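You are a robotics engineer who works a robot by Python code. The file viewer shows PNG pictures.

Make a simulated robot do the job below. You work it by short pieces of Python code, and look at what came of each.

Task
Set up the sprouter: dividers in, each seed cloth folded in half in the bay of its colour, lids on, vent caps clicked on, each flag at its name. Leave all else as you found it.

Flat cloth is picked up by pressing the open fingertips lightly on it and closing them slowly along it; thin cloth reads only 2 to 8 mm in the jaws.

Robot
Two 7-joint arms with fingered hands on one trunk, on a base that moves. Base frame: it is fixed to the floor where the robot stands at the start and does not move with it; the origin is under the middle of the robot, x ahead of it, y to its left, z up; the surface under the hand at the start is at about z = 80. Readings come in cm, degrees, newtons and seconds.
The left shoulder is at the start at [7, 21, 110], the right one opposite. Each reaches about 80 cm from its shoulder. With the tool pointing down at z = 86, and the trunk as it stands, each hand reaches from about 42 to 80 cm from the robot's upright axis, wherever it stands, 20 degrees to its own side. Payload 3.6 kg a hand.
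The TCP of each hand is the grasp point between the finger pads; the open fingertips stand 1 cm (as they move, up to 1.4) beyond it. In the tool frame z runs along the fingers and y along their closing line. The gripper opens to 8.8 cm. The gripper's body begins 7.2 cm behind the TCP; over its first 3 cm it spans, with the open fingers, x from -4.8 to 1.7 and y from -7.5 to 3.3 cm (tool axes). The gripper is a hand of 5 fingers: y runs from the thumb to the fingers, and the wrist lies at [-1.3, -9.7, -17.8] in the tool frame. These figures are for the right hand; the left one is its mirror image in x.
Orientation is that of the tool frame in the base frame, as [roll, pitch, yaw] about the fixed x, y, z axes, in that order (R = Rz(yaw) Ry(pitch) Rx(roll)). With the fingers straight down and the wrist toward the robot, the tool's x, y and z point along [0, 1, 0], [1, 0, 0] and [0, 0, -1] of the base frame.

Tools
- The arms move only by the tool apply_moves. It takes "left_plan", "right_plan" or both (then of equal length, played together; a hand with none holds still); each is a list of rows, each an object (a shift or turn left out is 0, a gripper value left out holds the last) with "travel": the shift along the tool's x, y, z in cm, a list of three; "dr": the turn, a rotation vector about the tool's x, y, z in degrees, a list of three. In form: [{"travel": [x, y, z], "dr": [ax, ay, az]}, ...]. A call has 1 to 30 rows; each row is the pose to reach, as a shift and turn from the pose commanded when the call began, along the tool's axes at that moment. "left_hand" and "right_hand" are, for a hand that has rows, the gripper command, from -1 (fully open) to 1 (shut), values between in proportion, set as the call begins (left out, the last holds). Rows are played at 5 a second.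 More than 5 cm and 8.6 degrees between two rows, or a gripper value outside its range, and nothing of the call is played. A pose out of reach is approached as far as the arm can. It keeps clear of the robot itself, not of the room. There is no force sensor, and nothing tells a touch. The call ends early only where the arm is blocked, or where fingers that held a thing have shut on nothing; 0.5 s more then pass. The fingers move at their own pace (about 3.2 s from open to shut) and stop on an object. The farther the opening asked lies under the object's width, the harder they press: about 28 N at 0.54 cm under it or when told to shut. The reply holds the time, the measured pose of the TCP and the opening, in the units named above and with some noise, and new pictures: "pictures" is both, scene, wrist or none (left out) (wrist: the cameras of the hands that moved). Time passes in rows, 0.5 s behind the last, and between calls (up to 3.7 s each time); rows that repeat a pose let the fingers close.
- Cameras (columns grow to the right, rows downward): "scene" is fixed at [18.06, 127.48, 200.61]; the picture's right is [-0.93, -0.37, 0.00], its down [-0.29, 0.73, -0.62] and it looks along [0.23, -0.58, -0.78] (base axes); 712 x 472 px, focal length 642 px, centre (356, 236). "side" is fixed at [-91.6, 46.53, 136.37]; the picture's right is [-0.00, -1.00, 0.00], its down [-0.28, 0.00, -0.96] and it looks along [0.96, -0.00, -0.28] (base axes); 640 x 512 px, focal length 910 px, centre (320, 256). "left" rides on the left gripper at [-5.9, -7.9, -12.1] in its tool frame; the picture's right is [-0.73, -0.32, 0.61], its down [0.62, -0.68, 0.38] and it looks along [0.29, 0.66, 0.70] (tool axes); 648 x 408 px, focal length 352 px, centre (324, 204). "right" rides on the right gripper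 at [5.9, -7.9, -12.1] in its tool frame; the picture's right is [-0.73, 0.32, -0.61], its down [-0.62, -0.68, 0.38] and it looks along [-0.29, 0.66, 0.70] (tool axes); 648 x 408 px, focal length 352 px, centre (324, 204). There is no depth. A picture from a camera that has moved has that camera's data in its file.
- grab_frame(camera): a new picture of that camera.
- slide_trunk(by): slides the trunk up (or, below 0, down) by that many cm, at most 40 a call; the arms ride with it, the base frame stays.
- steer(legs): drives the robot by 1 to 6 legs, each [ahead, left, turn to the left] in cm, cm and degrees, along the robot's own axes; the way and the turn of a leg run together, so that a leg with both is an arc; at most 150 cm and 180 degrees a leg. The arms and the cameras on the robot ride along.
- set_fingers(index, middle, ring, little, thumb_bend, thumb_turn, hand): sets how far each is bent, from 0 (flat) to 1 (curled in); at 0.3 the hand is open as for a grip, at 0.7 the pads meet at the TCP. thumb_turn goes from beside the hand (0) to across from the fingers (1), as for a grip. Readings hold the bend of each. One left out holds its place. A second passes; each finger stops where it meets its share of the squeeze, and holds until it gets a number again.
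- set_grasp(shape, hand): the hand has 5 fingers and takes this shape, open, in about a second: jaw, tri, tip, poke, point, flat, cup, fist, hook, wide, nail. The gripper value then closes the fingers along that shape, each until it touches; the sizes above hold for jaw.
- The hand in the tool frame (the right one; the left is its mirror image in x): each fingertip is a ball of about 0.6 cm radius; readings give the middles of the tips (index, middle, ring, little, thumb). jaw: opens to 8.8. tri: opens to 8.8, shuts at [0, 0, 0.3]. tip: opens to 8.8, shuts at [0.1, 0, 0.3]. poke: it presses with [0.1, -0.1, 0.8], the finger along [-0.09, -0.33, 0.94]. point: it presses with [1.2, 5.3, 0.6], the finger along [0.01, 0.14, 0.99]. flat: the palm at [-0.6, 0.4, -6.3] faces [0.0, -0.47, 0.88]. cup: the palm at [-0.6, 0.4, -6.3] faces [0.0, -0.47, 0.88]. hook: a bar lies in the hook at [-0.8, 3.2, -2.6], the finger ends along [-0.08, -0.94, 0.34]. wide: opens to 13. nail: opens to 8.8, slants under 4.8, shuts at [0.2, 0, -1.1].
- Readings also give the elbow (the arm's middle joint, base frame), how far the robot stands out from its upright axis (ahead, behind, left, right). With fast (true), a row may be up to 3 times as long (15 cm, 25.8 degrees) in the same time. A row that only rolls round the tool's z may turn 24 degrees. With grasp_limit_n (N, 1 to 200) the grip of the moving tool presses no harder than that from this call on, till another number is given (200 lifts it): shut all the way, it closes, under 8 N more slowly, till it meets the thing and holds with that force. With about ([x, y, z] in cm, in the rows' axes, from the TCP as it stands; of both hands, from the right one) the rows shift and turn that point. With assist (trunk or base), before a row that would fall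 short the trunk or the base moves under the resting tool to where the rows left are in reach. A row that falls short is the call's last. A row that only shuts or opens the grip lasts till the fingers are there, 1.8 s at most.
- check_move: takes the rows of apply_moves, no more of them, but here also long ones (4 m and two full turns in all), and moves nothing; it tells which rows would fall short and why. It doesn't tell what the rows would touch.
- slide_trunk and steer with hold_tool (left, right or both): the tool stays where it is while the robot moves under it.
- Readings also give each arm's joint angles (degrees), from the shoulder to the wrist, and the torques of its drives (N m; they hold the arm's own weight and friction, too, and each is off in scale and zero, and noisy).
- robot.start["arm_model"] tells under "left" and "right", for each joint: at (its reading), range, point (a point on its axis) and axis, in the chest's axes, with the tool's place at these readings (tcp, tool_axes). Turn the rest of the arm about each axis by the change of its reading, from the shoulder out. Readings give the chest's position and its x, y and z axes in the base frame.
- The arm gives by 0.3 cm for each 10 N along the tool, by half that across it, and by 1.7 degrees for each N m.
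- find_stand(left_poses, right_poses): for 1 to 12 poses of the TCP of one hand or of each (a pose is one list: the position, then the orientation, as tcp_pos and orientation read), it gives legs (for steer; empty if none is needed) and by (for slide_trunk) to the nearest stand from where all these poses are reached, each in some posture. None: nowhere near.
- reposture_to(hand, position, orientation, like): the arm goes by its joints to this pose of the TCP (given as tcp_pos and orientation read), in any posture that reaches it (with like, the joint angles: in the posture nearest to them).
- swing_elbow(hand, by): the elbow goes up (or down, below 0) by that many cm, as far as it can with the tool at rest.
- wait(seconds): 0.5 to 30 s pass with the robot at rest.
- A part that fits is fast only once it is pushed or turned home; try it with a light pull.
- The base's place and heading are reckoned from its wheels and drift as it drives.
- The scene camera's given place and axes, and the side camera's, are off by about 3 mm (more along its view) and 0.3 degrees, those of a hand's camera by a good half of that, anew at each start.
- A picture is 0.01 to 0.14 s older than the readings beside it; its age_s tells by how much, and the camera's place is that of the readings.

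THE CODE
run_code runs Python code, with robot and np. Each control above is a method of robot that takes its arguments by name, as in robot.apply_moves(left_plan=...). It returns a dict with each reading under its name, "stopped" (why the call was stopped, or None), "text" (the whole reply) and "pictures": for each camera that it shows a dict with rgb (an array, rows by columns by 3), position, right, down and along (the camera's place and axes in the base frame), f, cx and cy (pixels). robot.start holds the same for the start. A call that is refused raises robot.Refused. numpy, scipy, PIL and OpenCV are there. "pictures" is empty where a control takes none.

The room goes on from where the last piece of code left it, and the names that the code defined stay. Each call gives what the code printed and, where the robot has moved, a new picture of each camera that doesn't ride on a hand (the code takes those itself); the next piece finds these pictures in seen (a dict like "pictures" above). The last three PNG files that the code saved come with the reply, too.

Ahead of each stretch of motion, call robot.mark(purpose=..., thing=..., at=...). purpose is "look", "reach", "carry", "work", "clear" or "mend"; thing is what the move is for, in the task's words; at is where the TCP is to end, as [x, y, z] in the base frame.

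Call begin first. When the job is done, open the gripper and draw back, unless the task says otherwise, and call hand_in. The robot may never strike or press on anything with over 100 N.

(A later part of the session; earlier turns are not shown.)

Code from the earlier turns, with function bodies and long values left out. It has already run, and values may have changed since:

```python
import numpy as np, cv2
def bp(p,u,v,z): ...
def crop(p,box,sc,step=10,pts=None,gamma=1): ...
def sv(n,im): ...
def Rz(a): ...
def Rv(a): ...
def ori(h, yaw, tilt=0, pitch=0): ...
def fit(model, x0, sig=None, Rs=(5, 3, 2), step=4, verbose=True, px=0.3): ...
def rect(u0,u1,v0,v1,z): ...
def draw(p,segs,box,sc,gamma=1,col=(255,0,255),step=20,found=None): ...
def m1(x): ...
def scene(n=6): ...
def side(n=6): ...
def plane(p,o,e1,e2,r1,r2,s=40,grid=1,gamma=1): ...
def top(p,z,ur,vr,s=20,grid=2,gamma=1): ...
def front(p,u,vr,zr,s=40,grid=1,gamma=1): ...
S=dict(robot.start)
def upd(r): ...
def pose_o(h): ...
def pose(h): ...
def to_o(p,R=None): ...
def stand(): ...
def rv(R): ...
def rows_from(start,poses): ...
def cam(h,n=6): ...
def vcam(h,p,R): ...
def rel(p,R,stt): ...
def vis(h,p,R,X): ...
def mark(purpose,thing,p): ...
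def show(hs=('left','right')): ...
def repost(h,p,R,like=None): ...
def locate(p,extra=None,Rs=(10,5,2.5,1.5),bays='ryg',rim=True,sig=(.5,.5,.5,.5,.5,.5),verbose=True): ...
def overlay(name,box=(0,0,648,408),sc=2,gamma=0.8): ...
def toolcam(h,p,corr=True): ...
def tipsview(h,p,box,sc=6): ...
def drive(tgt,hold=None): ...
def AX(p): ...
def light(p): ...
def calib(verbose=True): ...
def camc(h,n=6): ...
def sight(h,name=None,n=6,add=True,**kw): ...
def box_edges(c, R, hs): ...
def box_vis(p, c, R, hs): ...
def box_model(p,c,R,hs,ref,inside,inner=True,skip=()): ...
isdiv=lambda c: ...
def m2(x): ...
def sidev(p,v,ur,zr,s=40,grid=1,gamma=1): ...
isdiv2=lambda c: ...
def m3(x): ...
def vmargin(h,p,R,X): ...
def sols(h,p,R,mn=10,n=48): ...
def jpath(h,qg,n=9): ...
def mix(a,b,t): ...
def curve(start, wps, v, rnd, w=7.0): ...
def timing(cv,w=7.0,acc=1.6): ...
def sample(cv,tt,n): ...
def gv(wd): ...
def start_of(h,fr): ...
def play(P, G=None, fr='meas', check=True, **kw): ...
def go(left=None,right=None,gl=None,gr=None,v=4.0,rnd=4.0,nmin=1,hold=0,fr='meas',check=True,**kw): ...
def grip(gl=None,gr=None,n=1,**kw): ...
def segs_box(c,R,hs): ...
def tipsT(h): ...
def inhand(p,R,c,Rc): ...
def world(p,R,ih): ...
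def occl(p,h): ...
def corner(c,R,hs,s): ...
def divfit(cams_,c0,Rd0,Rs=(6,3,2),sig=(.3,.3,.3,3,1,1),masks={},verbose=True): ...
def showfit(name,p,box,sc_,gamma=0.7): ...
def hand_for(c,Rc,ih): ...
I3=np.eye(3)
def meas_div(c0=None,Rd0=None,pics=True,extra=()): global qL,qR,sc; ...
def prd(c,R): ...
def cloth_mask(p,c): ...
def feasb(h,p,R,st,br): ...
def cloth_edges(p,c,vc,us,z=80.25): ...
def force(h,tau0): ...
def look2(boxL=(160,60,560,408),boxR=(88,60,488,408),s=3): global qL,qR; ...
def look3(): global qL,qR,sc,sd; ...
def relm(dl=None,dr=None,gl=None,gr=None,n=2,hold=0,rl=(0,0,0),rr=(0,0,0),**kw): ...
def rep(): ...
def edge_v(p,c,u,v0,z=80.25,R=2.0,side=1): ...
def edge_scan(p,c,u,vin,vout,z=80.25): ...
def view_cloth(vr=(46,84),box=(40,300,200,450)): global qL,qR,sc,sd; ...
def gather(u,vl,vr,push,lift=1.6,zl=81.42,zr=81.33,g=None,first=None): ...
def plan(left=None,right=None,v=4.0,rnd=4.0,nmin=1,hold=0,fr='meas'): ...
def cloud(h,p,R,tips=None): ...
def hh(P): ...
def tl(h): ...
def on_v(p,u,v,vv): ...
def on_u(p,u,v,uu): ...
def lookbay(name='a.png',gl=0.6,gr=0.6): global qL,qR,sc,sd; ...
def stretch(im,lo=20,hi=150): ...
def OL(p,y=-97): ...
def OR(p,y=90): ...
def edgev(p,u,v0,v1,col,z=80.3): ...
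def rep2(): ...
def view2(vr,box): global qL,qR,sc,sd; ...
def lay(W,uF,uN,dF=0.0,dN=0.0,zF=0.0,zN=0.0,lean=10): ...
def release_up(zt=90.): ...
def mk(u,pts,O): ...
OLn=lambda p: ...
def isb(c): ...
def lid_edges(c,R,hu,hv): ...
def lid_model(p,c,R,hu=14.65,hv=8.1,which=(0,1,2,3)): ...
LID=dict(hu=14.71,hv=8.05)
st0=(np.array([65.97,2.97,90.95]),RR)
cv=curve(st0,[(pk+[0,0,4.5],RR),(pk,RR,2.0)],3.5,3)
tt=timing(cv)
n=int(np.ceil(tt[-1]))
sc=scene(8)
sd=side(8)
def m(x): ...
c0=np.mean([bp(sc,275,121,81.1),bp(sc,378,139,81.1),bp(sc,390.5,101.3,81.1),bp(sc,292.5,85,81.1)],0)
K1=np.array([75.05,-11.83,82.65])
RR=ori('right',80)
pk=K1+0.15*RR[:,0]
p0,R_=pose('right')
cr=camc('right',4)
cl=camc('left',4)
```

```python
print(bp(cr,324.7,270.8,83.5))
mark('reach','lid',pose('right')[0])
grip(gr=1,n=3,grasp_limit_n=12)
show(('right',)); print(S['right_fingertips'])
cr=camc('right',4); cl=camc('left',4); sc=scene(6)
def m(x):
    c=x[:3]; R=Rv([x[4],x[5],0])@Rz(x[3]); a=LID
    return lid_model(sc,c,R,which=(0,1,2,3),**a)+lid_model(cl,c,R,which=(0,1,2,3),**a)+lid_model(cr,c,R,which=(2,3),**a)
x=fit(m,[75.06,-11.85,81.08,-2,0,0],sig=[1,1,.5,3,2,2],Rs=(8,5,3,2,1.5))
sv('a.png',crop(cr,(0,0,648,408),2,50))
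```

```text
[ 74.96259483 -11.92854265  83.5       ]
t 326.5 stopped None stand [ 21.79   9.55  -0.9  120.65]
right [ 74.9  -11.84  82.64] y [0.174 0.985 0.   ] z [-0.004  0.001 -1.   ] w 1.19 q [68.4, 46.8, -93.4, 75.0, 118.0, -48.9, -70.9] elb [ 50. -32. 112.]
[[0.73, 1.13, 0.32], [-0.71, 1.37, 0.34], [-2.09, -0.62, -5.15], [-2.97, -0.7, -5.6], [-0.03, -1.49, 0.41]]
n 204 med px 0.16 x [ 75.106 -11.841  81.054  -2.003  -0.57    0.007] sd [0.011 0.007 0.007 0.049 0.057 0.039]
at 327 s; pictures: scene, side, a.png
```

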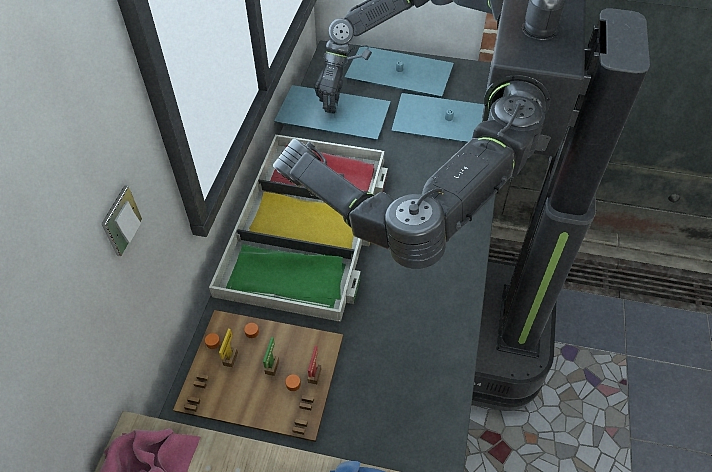

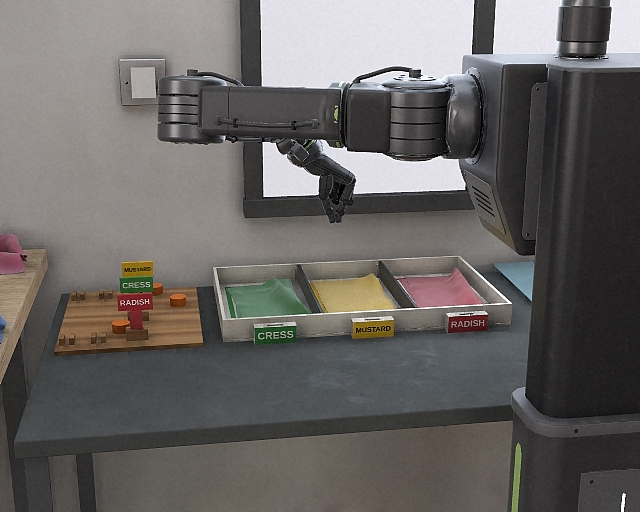

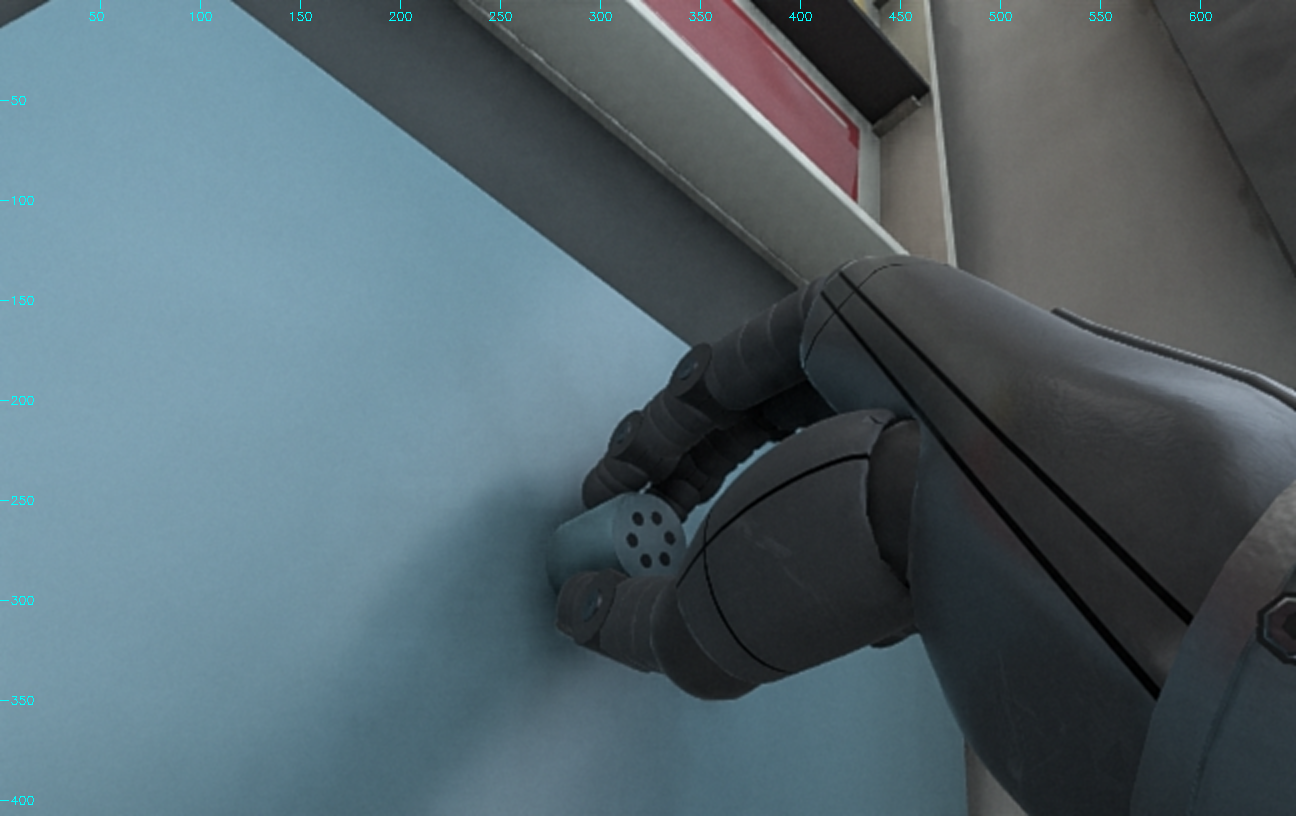

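```python
p0,R_=pose('right'); IH=inhand(p0,R_,np.array([75.09,-11.85,81.08]),Rz(-2.0))
pt,Rt=hand_for(np.array([72.15,-3,89.3]),I3,IH)
mark('carry','lid',pt)
go(right=[(p0+[-0.3,0,3.0],R_,1.3),(pt+[0,-5,0],Rt,2.2),(pt,Rt,2.2)],v=2.2,rnd=3)
show(('right',)); print(S['right_fingertips'])
cr=camc('right',4); cl=camc('left',4); sc=scene(6); sd=side(6)
c0,Rc0=world(*pose('right'),IH); print(c0,rv(Rc0))
sv('a.png',draw(cr,lid_edges(c0,Rc0,**LID),(0,0,648,408),2,step=50)); sv('b.png',draw(cl,lid_edges(c0,Rc0,**LID),(180,0,480,200),4,step=50)); sv('c.png',draw(sd,lid_edges(c0,Rc0,**LID),(420,190,560,330),8,gamma=0.7))
```

```text
t 328.7 stopped None stand [ 21.79   9.55  -0.9  120.58]
right [71.96 -2.91 90.84] y [ 0.139  0.99  -0.005] z [ 0.001 -0.005 -1.   ] w 1.19 q [81.0, 46.0, -98.7, 94.9, 108.4, -46.2, -45.8] elb [ 51. -32. 117.]
[[0.74, 1.12, 0.34], [-0.81, 1.28, 0.32], [-2.13, -0.49, -5.56], [-3.16, -0.48, -5.96], [-0.03, -1.49, 0.41]]
[72.1593712  -2.92998595 89.28353559] [-0.33824428 -0.25569474  0.00031447]
at 329 s; pictures: scene, side, a.png, b.png, c.png
```

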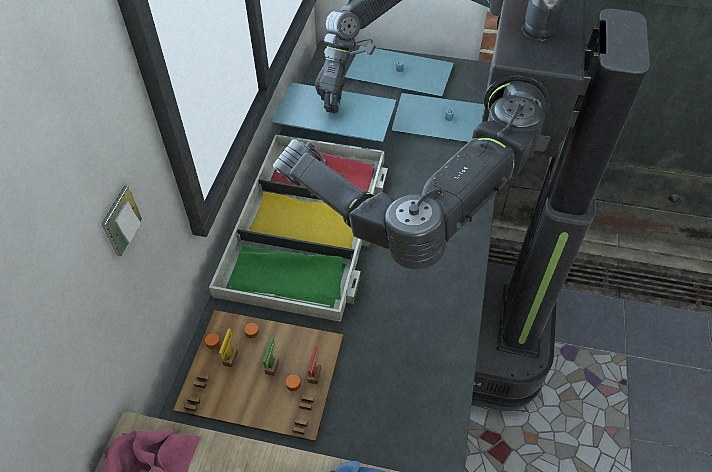

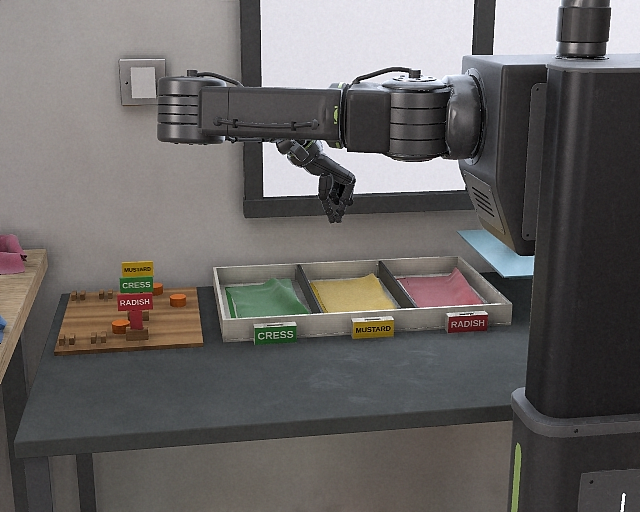

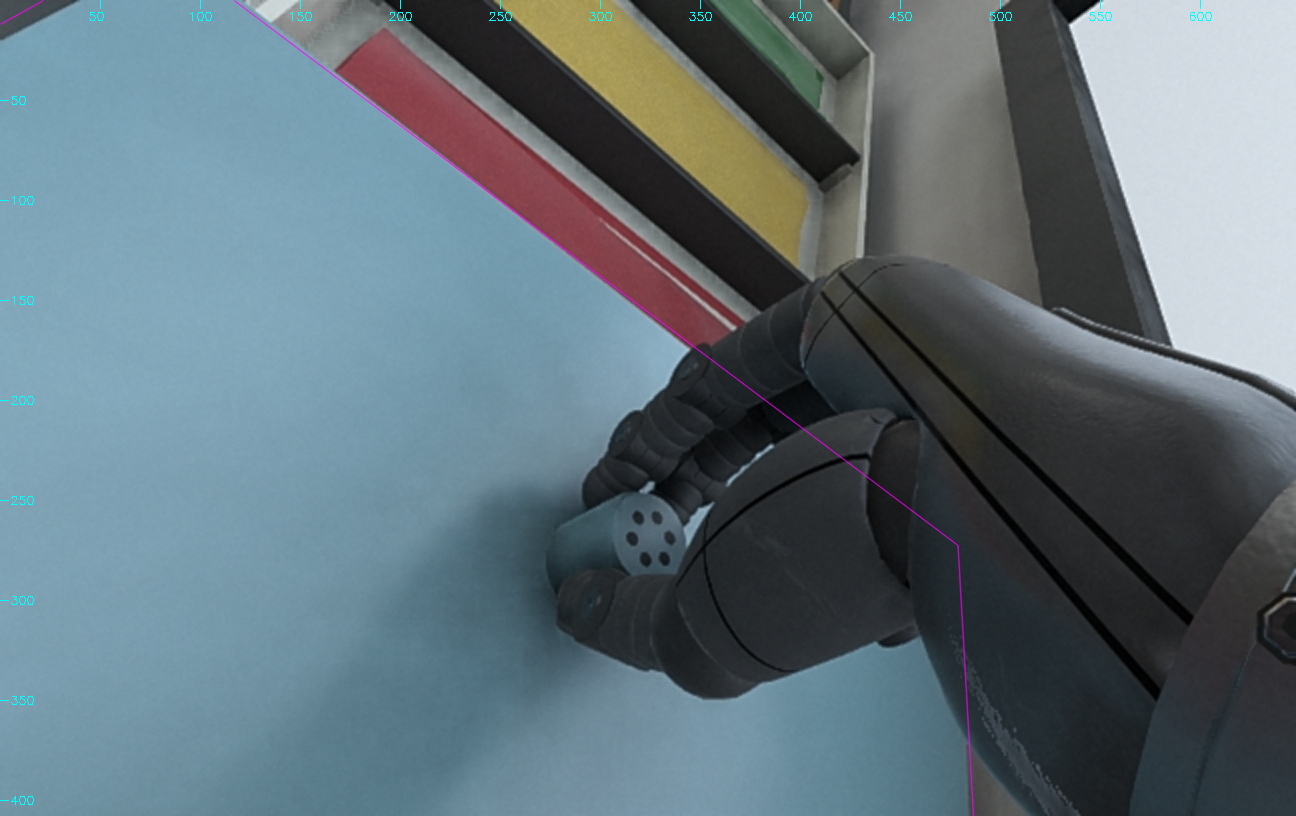

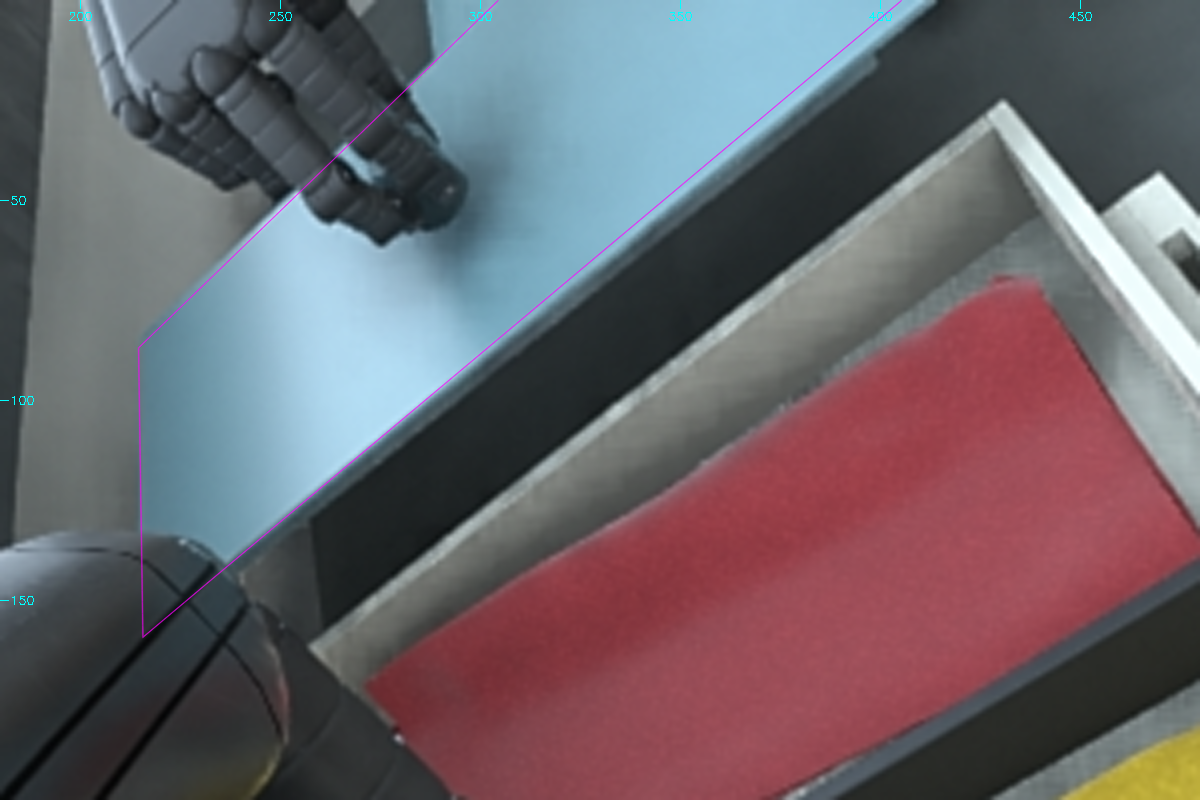

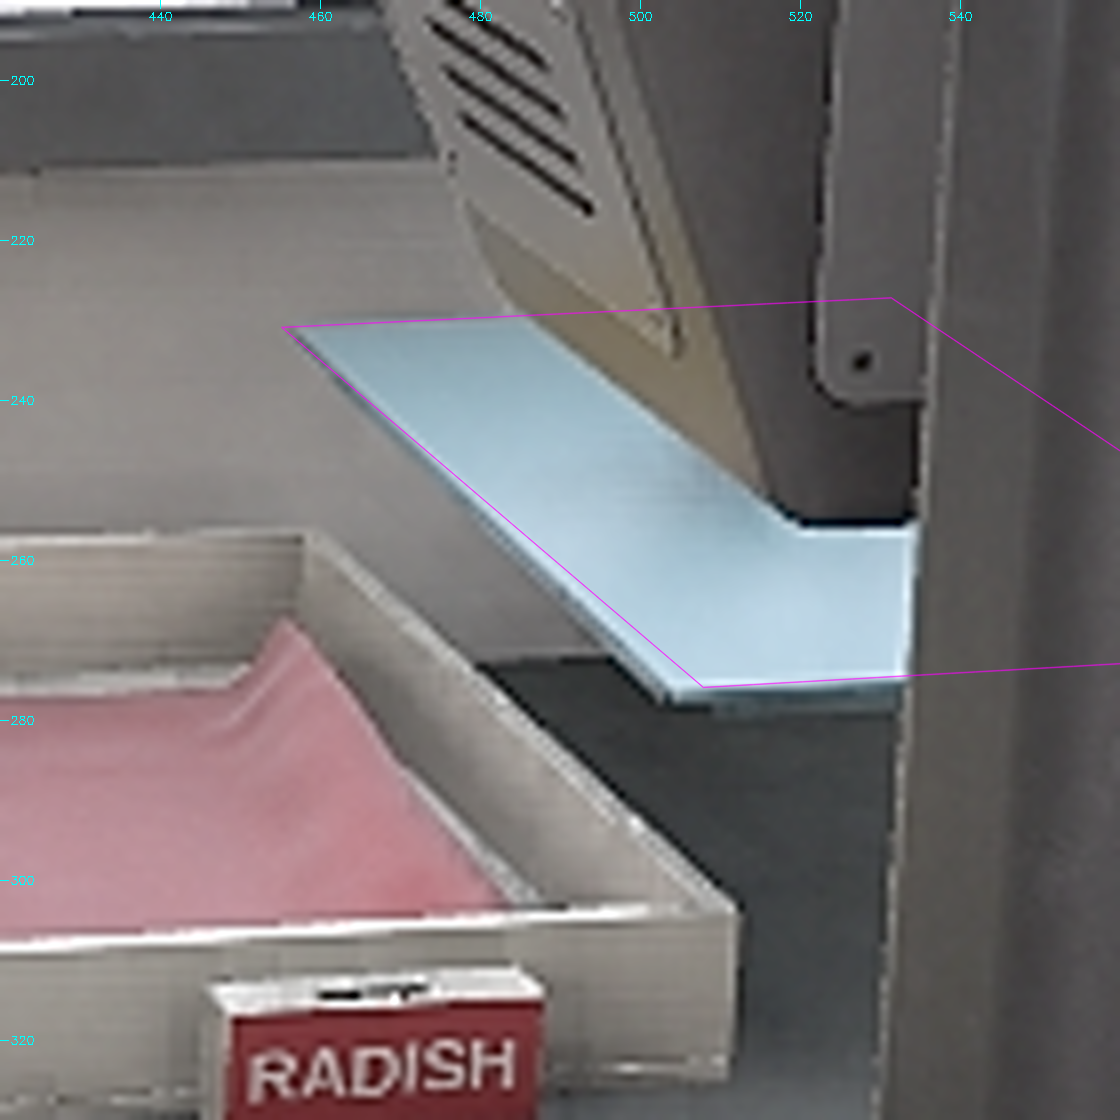

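```python
def lidfit(c0,Rc0,views,Rs=(6,4,2.5,1.5),sig=(1,1,.5,3,3,3)):
    def m(x):
        c=c0+x[:3]; R=Rv(x[3:])@Rc0
        return sum([lid_model(p,c,R,which=w,**LID) for p,w in views],[])
    x=fit(m,np.zeros(6),sig=sig,Rs=Rs); c,R=c0+x[:3],Rv(x[3:])@Rc0
    print('lid',np.round(c,2),'rot',np.round(rv(R),2)); return c,R
c,Rc=lidfit(c0,Rc0,[(sc,(0,1,2,3)),(sd,(1,2,3)),(cl,(0,1,2)),(cr,(1,2,3))])
showfit('a.png',sd,(420,190,560,330),8); showfit('b.png',cl,(180,0,480,200),4); showfit('c.png',cr,(0,0,648,408),2)
```

```text
n 234 med px 0.22 x [-0.044  0.027 -0.058 -0.726 -0.227 -1.751] sd [0.025 0.007 0.007 0.057 0.038 0.052]
lid [72.12 -2.9  89.23] rot [-1.07 -0.48 -1.75]
at 329 s; pictures: a.png, b.png, c.png
```

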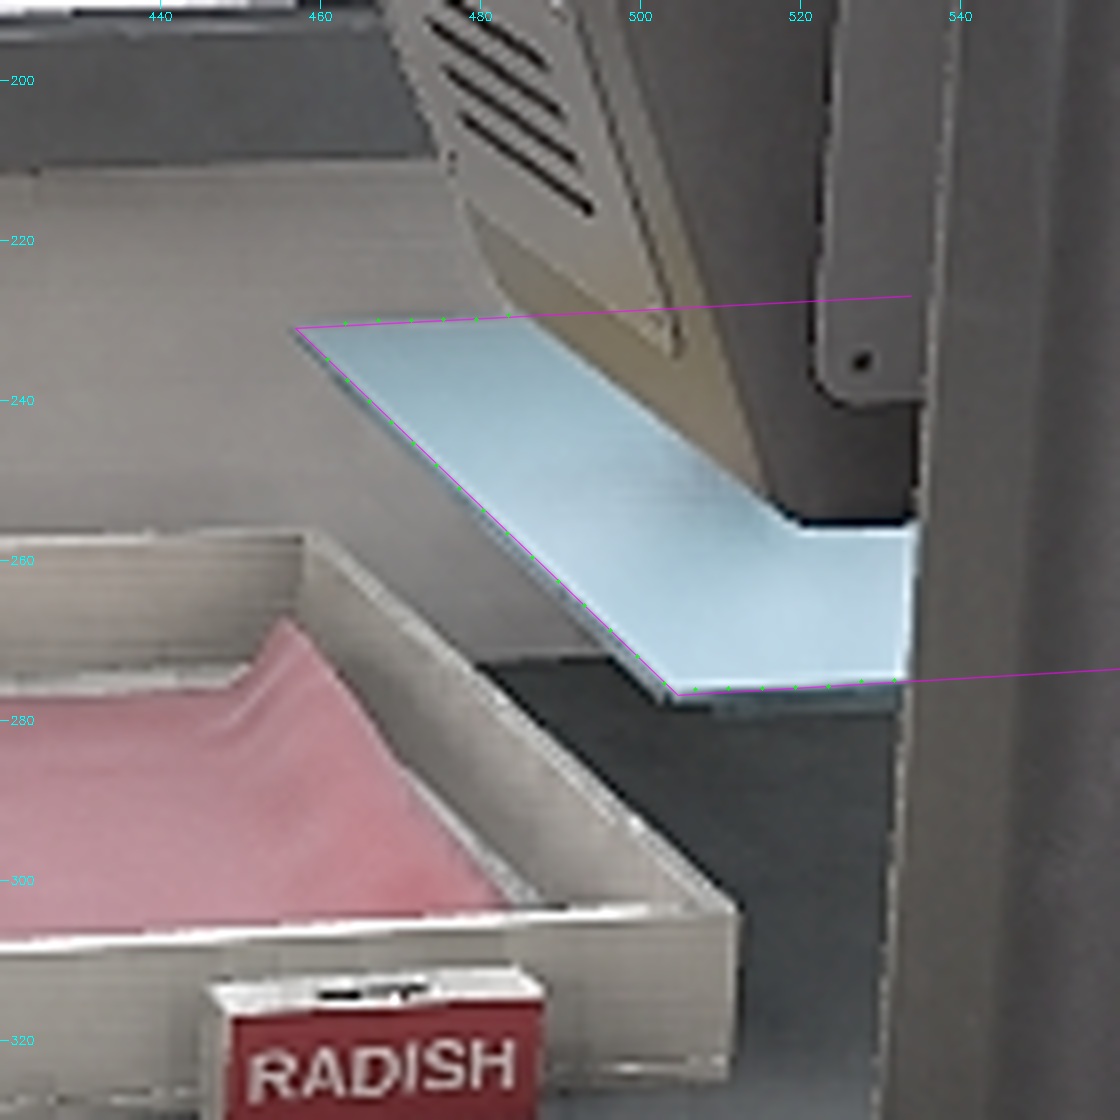

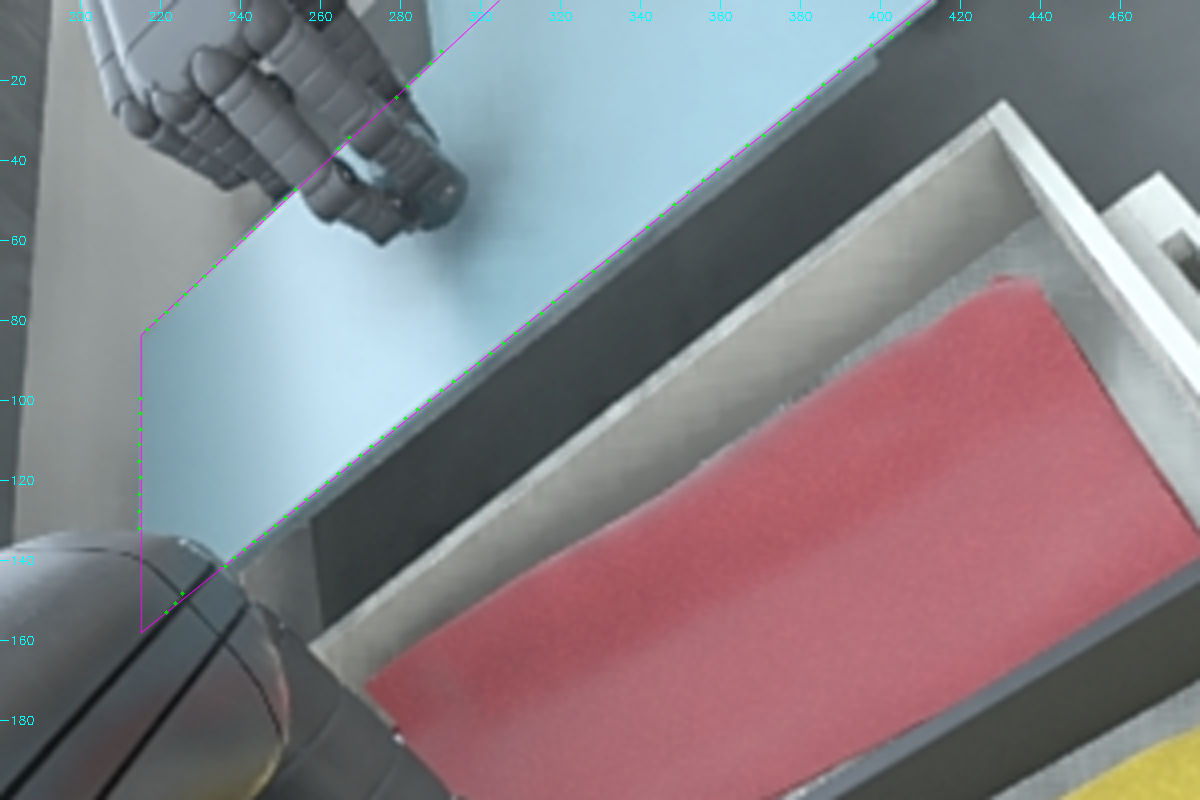

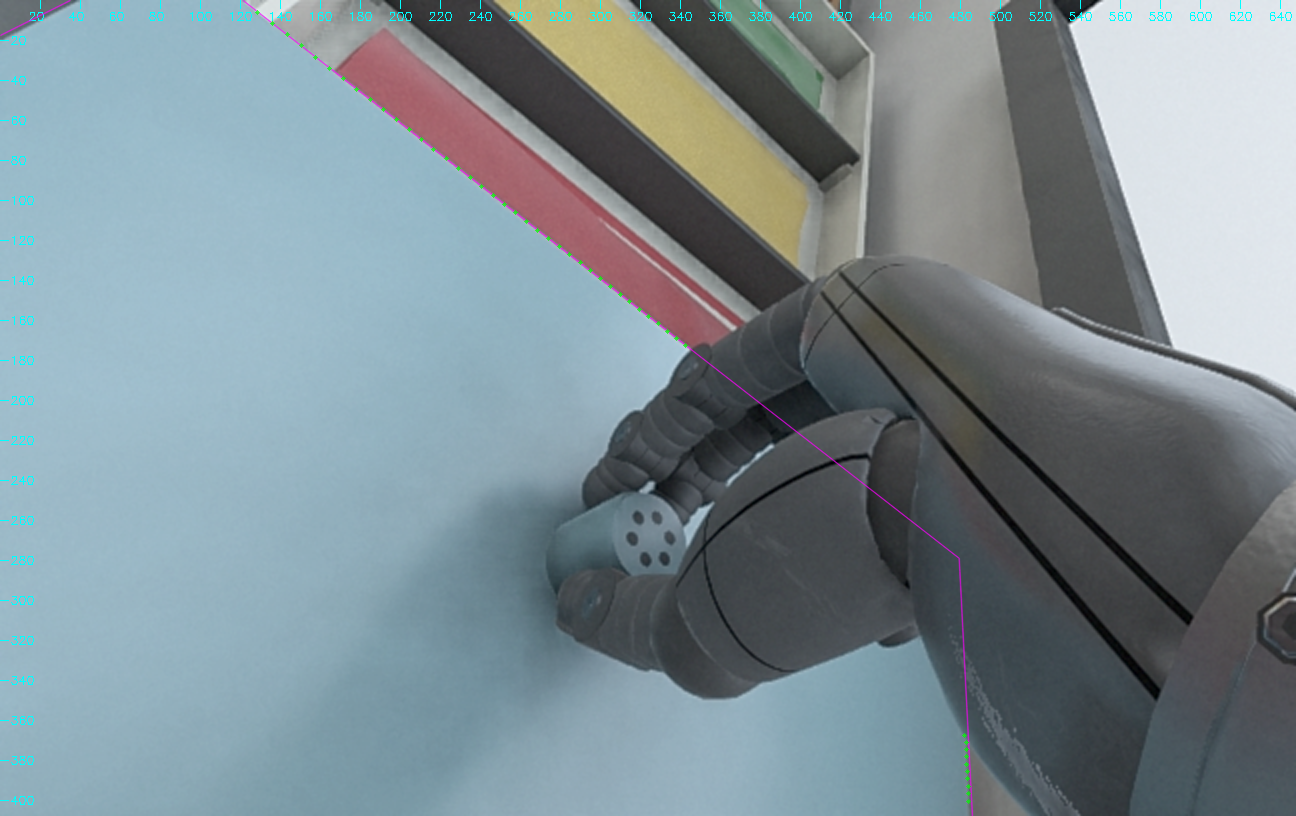

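```python
IH=inhand(*pose('right'),c,Rc)
BAY={'r':np.array([72.15,12.43,0]),'y':np.array([72.15,28.82,0]),'g':np.array([72.15,45.21,0])}
pt,Rt=hand_for(BAY['r']+[0,0,86.6],I3,IH)
mark('carry','lid',pt)
go(right=[(pt+[0,-3,1.6],Rt,2.4),(pt,Rt,1.5)],v=2.4,rnd=3)
show(('right',)); print(S['right_fingertips'])
cr=camc('right',4); cl=camc('left',6); sc=scene(6); sd=side(6)
c0,Rc0=world(*pose('right'),IH); print(c0,rv(Rc0))
c,Rc=lidfit(c0,Rc0,[(sc,(0,1,3)),(sd,(0,1,2,3)),(cl,(0,1,2,3)),(cr,(1,2,3))])
showfit('a.png',sd,(380,210,540,340),8); showfit('b.png',cl,(230,0,560,250),4); showfit('c.png',cr,(0,0,648,408),2)
```

```text
t 331.9 stopped None stand [ 21.79   9.55  -0.9  120.59]
right [71.98 12.41 88.19] y [0.108 0.994 0.012] z [-0.011  0.014 -1.   ] w 1.19 q [79.9, 22.5, -102.3, 84.7, 102.2, -39.0, -32.1] elb [ 57. -21. 115.]
[[0.74, 1.12, 0.34], [-0.81, 1.28, 0.32], [-2.09, -0.41, -5.49], [-3.16, -0.48, -5.96], [-0.03, -1.49, 0.41]]
[72.11274194 12.45763232 86.56775423] [0.02110009 0.19219198 0.04640281]
n 263 med px 0.14 x [ 0.08   0.091  0.013 -0.654  0.056  0.48 ] sd [0.005 0.007 0.006 0.039 0.037 0.037]
lid [72.19 12.55 86.58] rot [-0.63  0.25  0.53]
at 332 s; pictures: scene, side, a.png, b.png, c.png
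```

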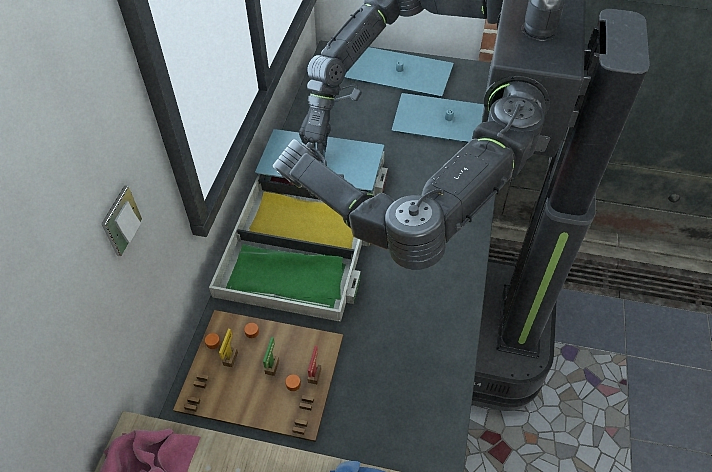

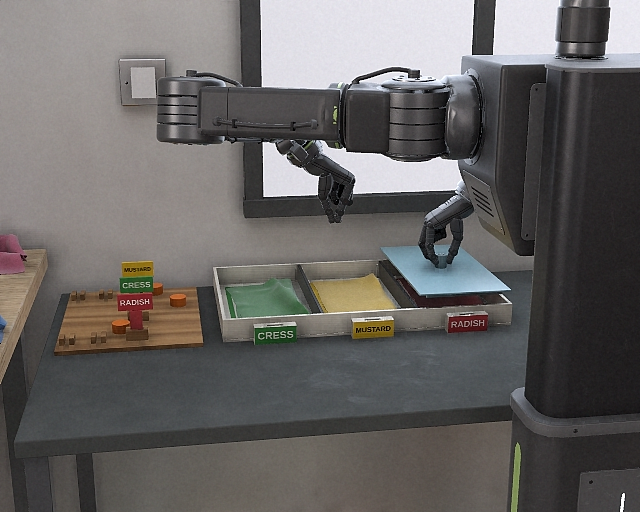

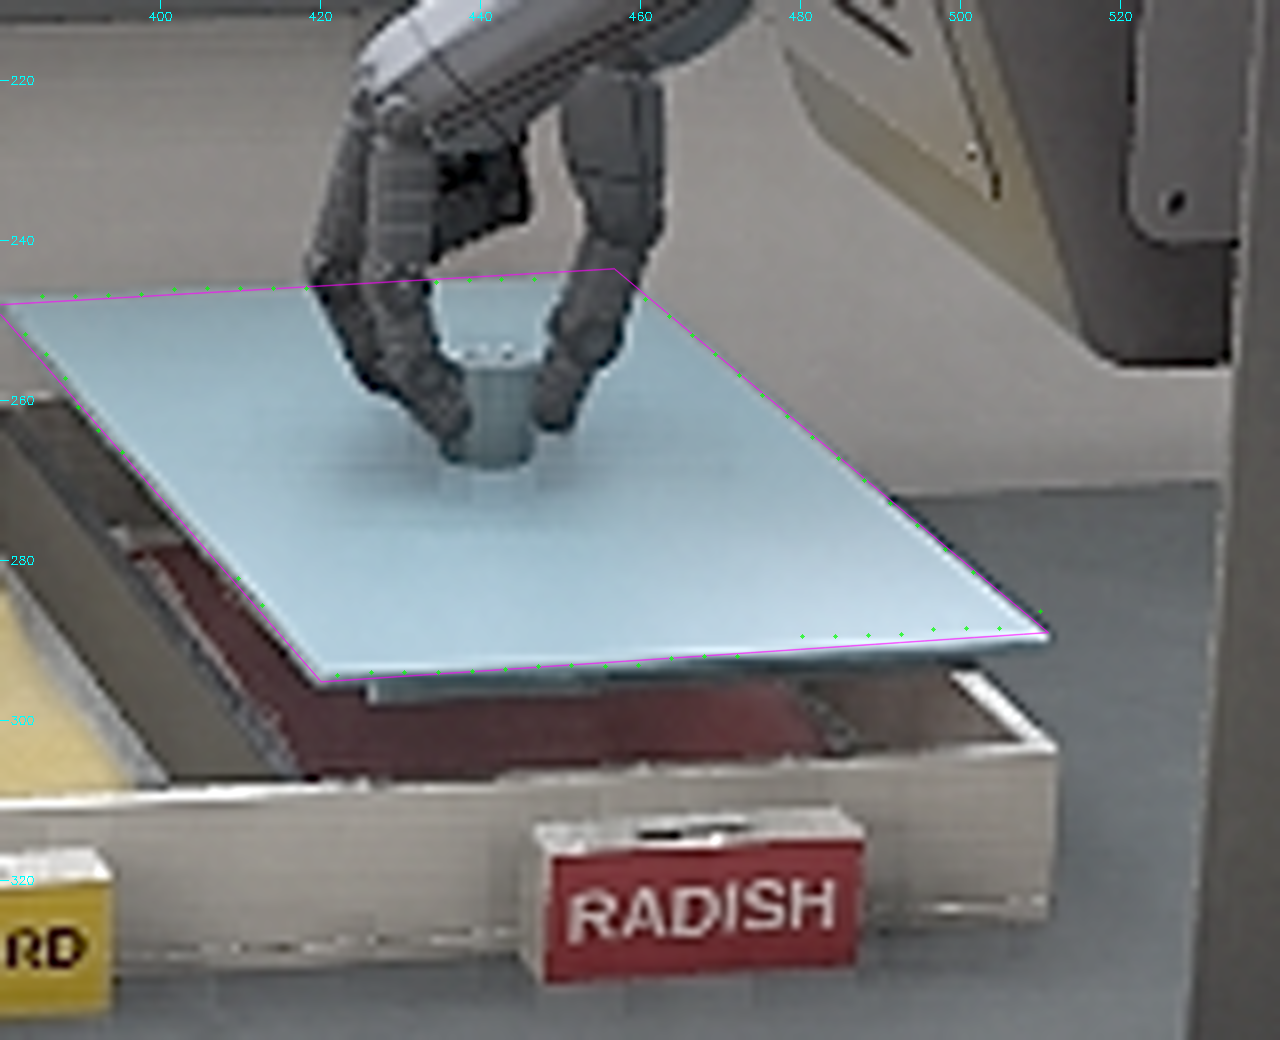

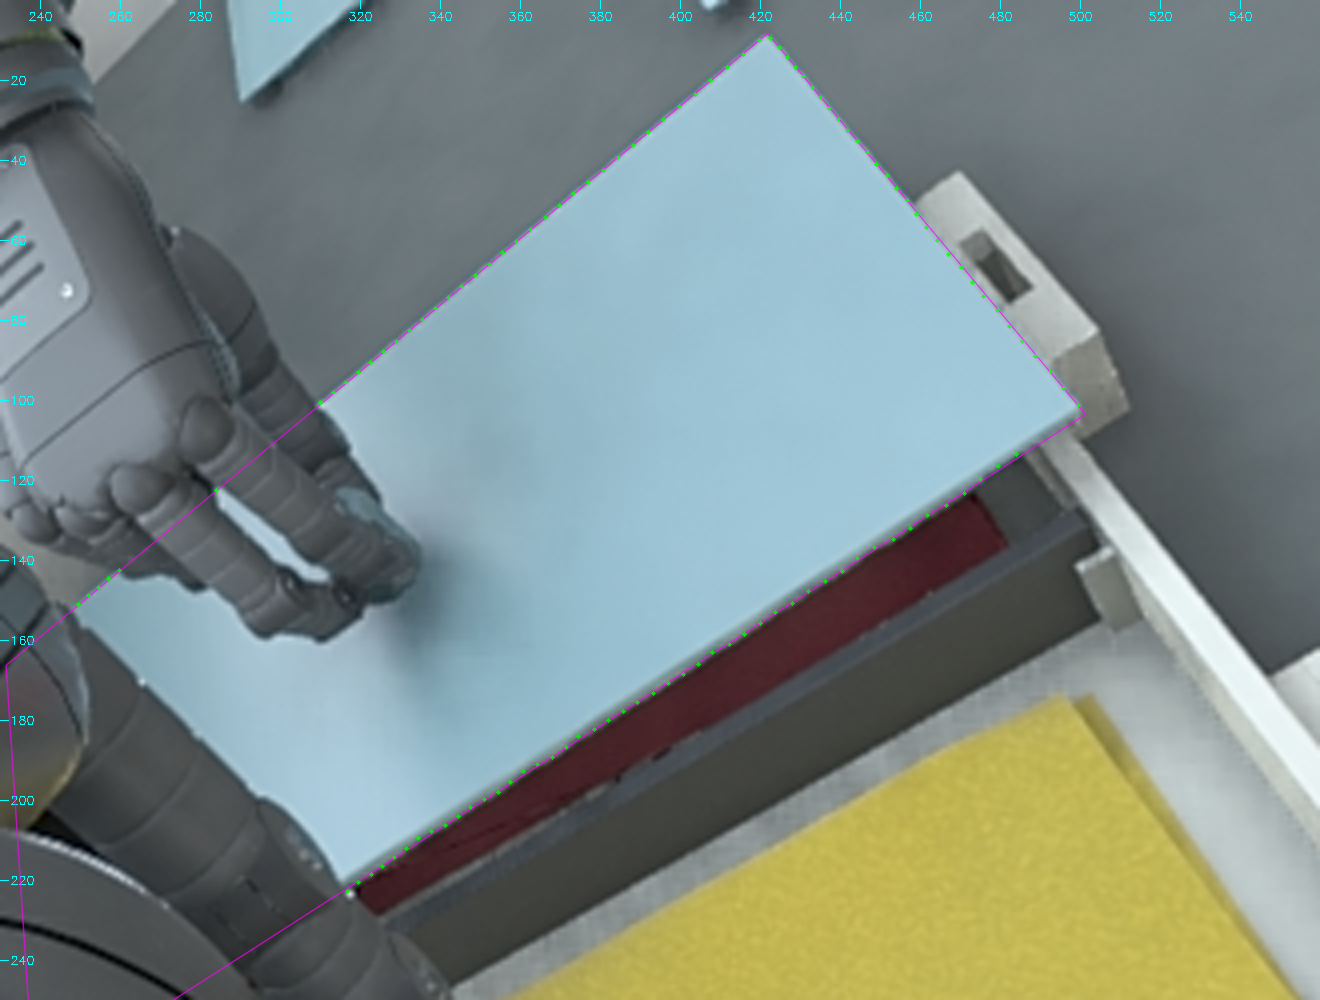

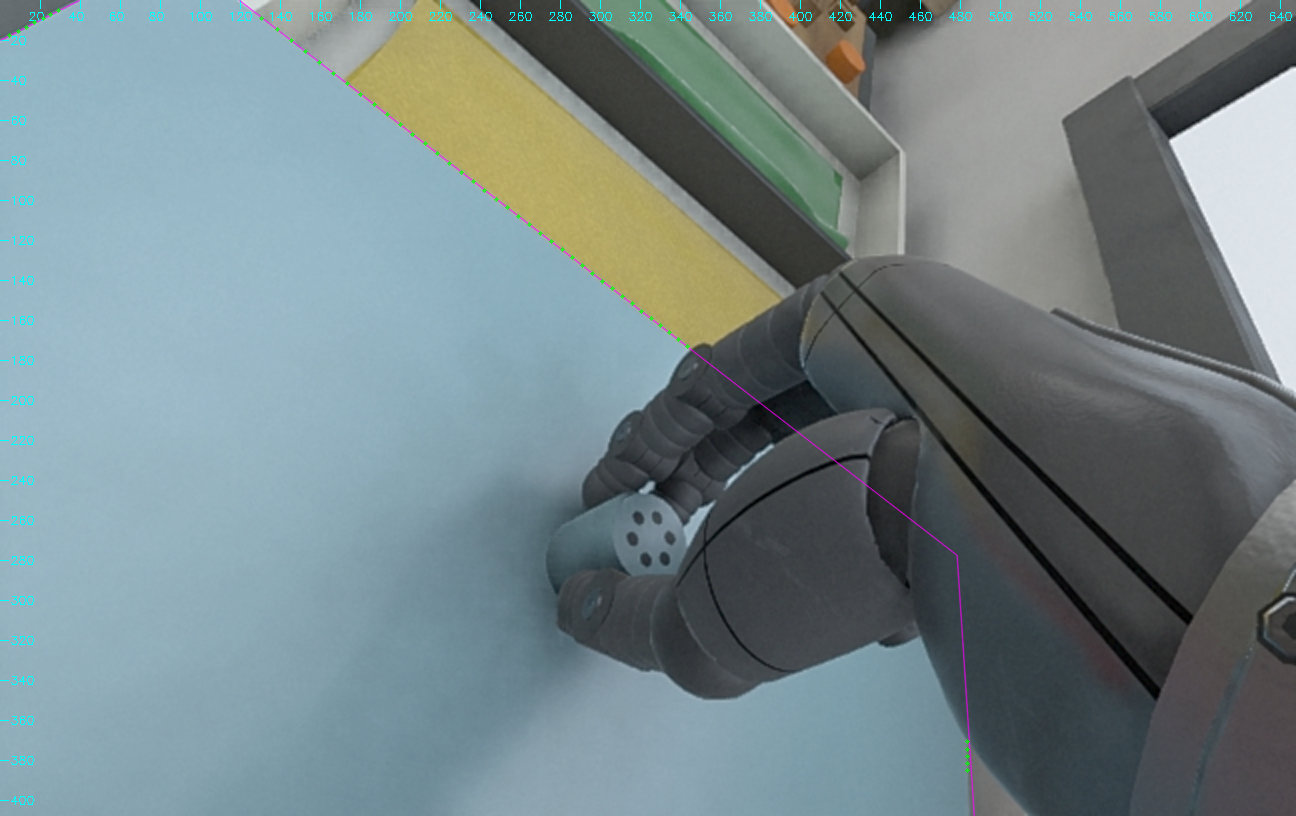

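```python
def lid_model2(p,c,R,t,top=(),bot=(),hu=None,hv=None):
    hu=hu or LID['hu']; hv=hv or LID['hv']
    M=lid_model(p,c,R,hu,hv,top)
    E=lid_edges(np.array(c)-t*R[:,2],R,hu,hv)
    return M+[(p,E[k][0],E[k][1],lambda l,r:l.sum()>r.sum()*1.15 and l[2]>l[0]) for k in bot]
clq,xl=locate(cl,Rs=(4,2,1.5),bays='',sig=(.15,.15,.15,.2,.2,.2))
crq,xr=locate(cr,Rs=(4,2,1.5),bays='',sig=(.15,.15,.15,.2,.2,.2))
for L,Rr in ((cl,cr),(clq,crq)):
  def m(x):
    c=c0+x[:3]; R=Rv(x[3:6])@Rc0; a=dict(hu=x[7],hv=x[8])
    return lid_model2(sc,c,R,x[6],(0,1,3),**a)+lid_model2(sd,c,R,x[6],(0,1,2,3),**a)+lid_model2(L,c,R,x[6],(0,3),(2,),**a)+lid_model2(Rr,c,R,x[6],(1,2,3),**a)
  x=fit(m,[0,0,0,0,0,0,.3,14.71,8.05],sig=[1,1,.5,3,3,3,.1,.1,.1],Rs=(3,2,1.5)); print(c0+x[:3],rv(Rv(x[3:6])@Rc0))
showfit('b.png',clq,(400,0,560,200),6)
sv('a.png',draw(clq,rect(72.15-14.72,72.15+14.72,28.82-24.89,28.82+24.89,84.07)+rect(72.15-14.13,72.15+14.13,28.82-24.3,28.82+24.3,84.07)+rect(58,86.3,20.33,20.93,84.07)+rect(58,86.3,36.71,37.31,84.07),(230,0,648,408),3))
```

```text
n 73 med px 0.10 x [-0.064 -0.007 -0.027  0.023  0.108 -0.055] sd [0.128 0.121 0.095 0.124 0.179 0.138]
n 73 med px 0.12 x [ 0.34  -0.069 -0.104 -0.036 -0.316 -0.034] sd [0.131 0.154 0.086 0.129 0.154 0.108]
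n 271 med px 0.15 x [-0.012 -0.002  0.017 -0.178  0.022  0.428  0.17  14.609  8.058] sd [0.021 0.034 0.019 0.17  0.037 0.037 0.04  0.023 0.027]
[72.10044889 12.45611819 86.58508386] [-0.15771293  0.21424887  0.47448591]
n 273 med px 0.13 x [ 0.062  0.303  0.175 -1.036  0.048  0.434 -0.138 14.688  8.006] sd [0.015 0.024 0.014 0.126 0.033 0.036 0.043 0.017 0.019]
[72.1752193  12.76066346 86.74236742] [-1.01539064  0.24038248  0.47879499]
at 332 s; pictures: b.png, a.png
```

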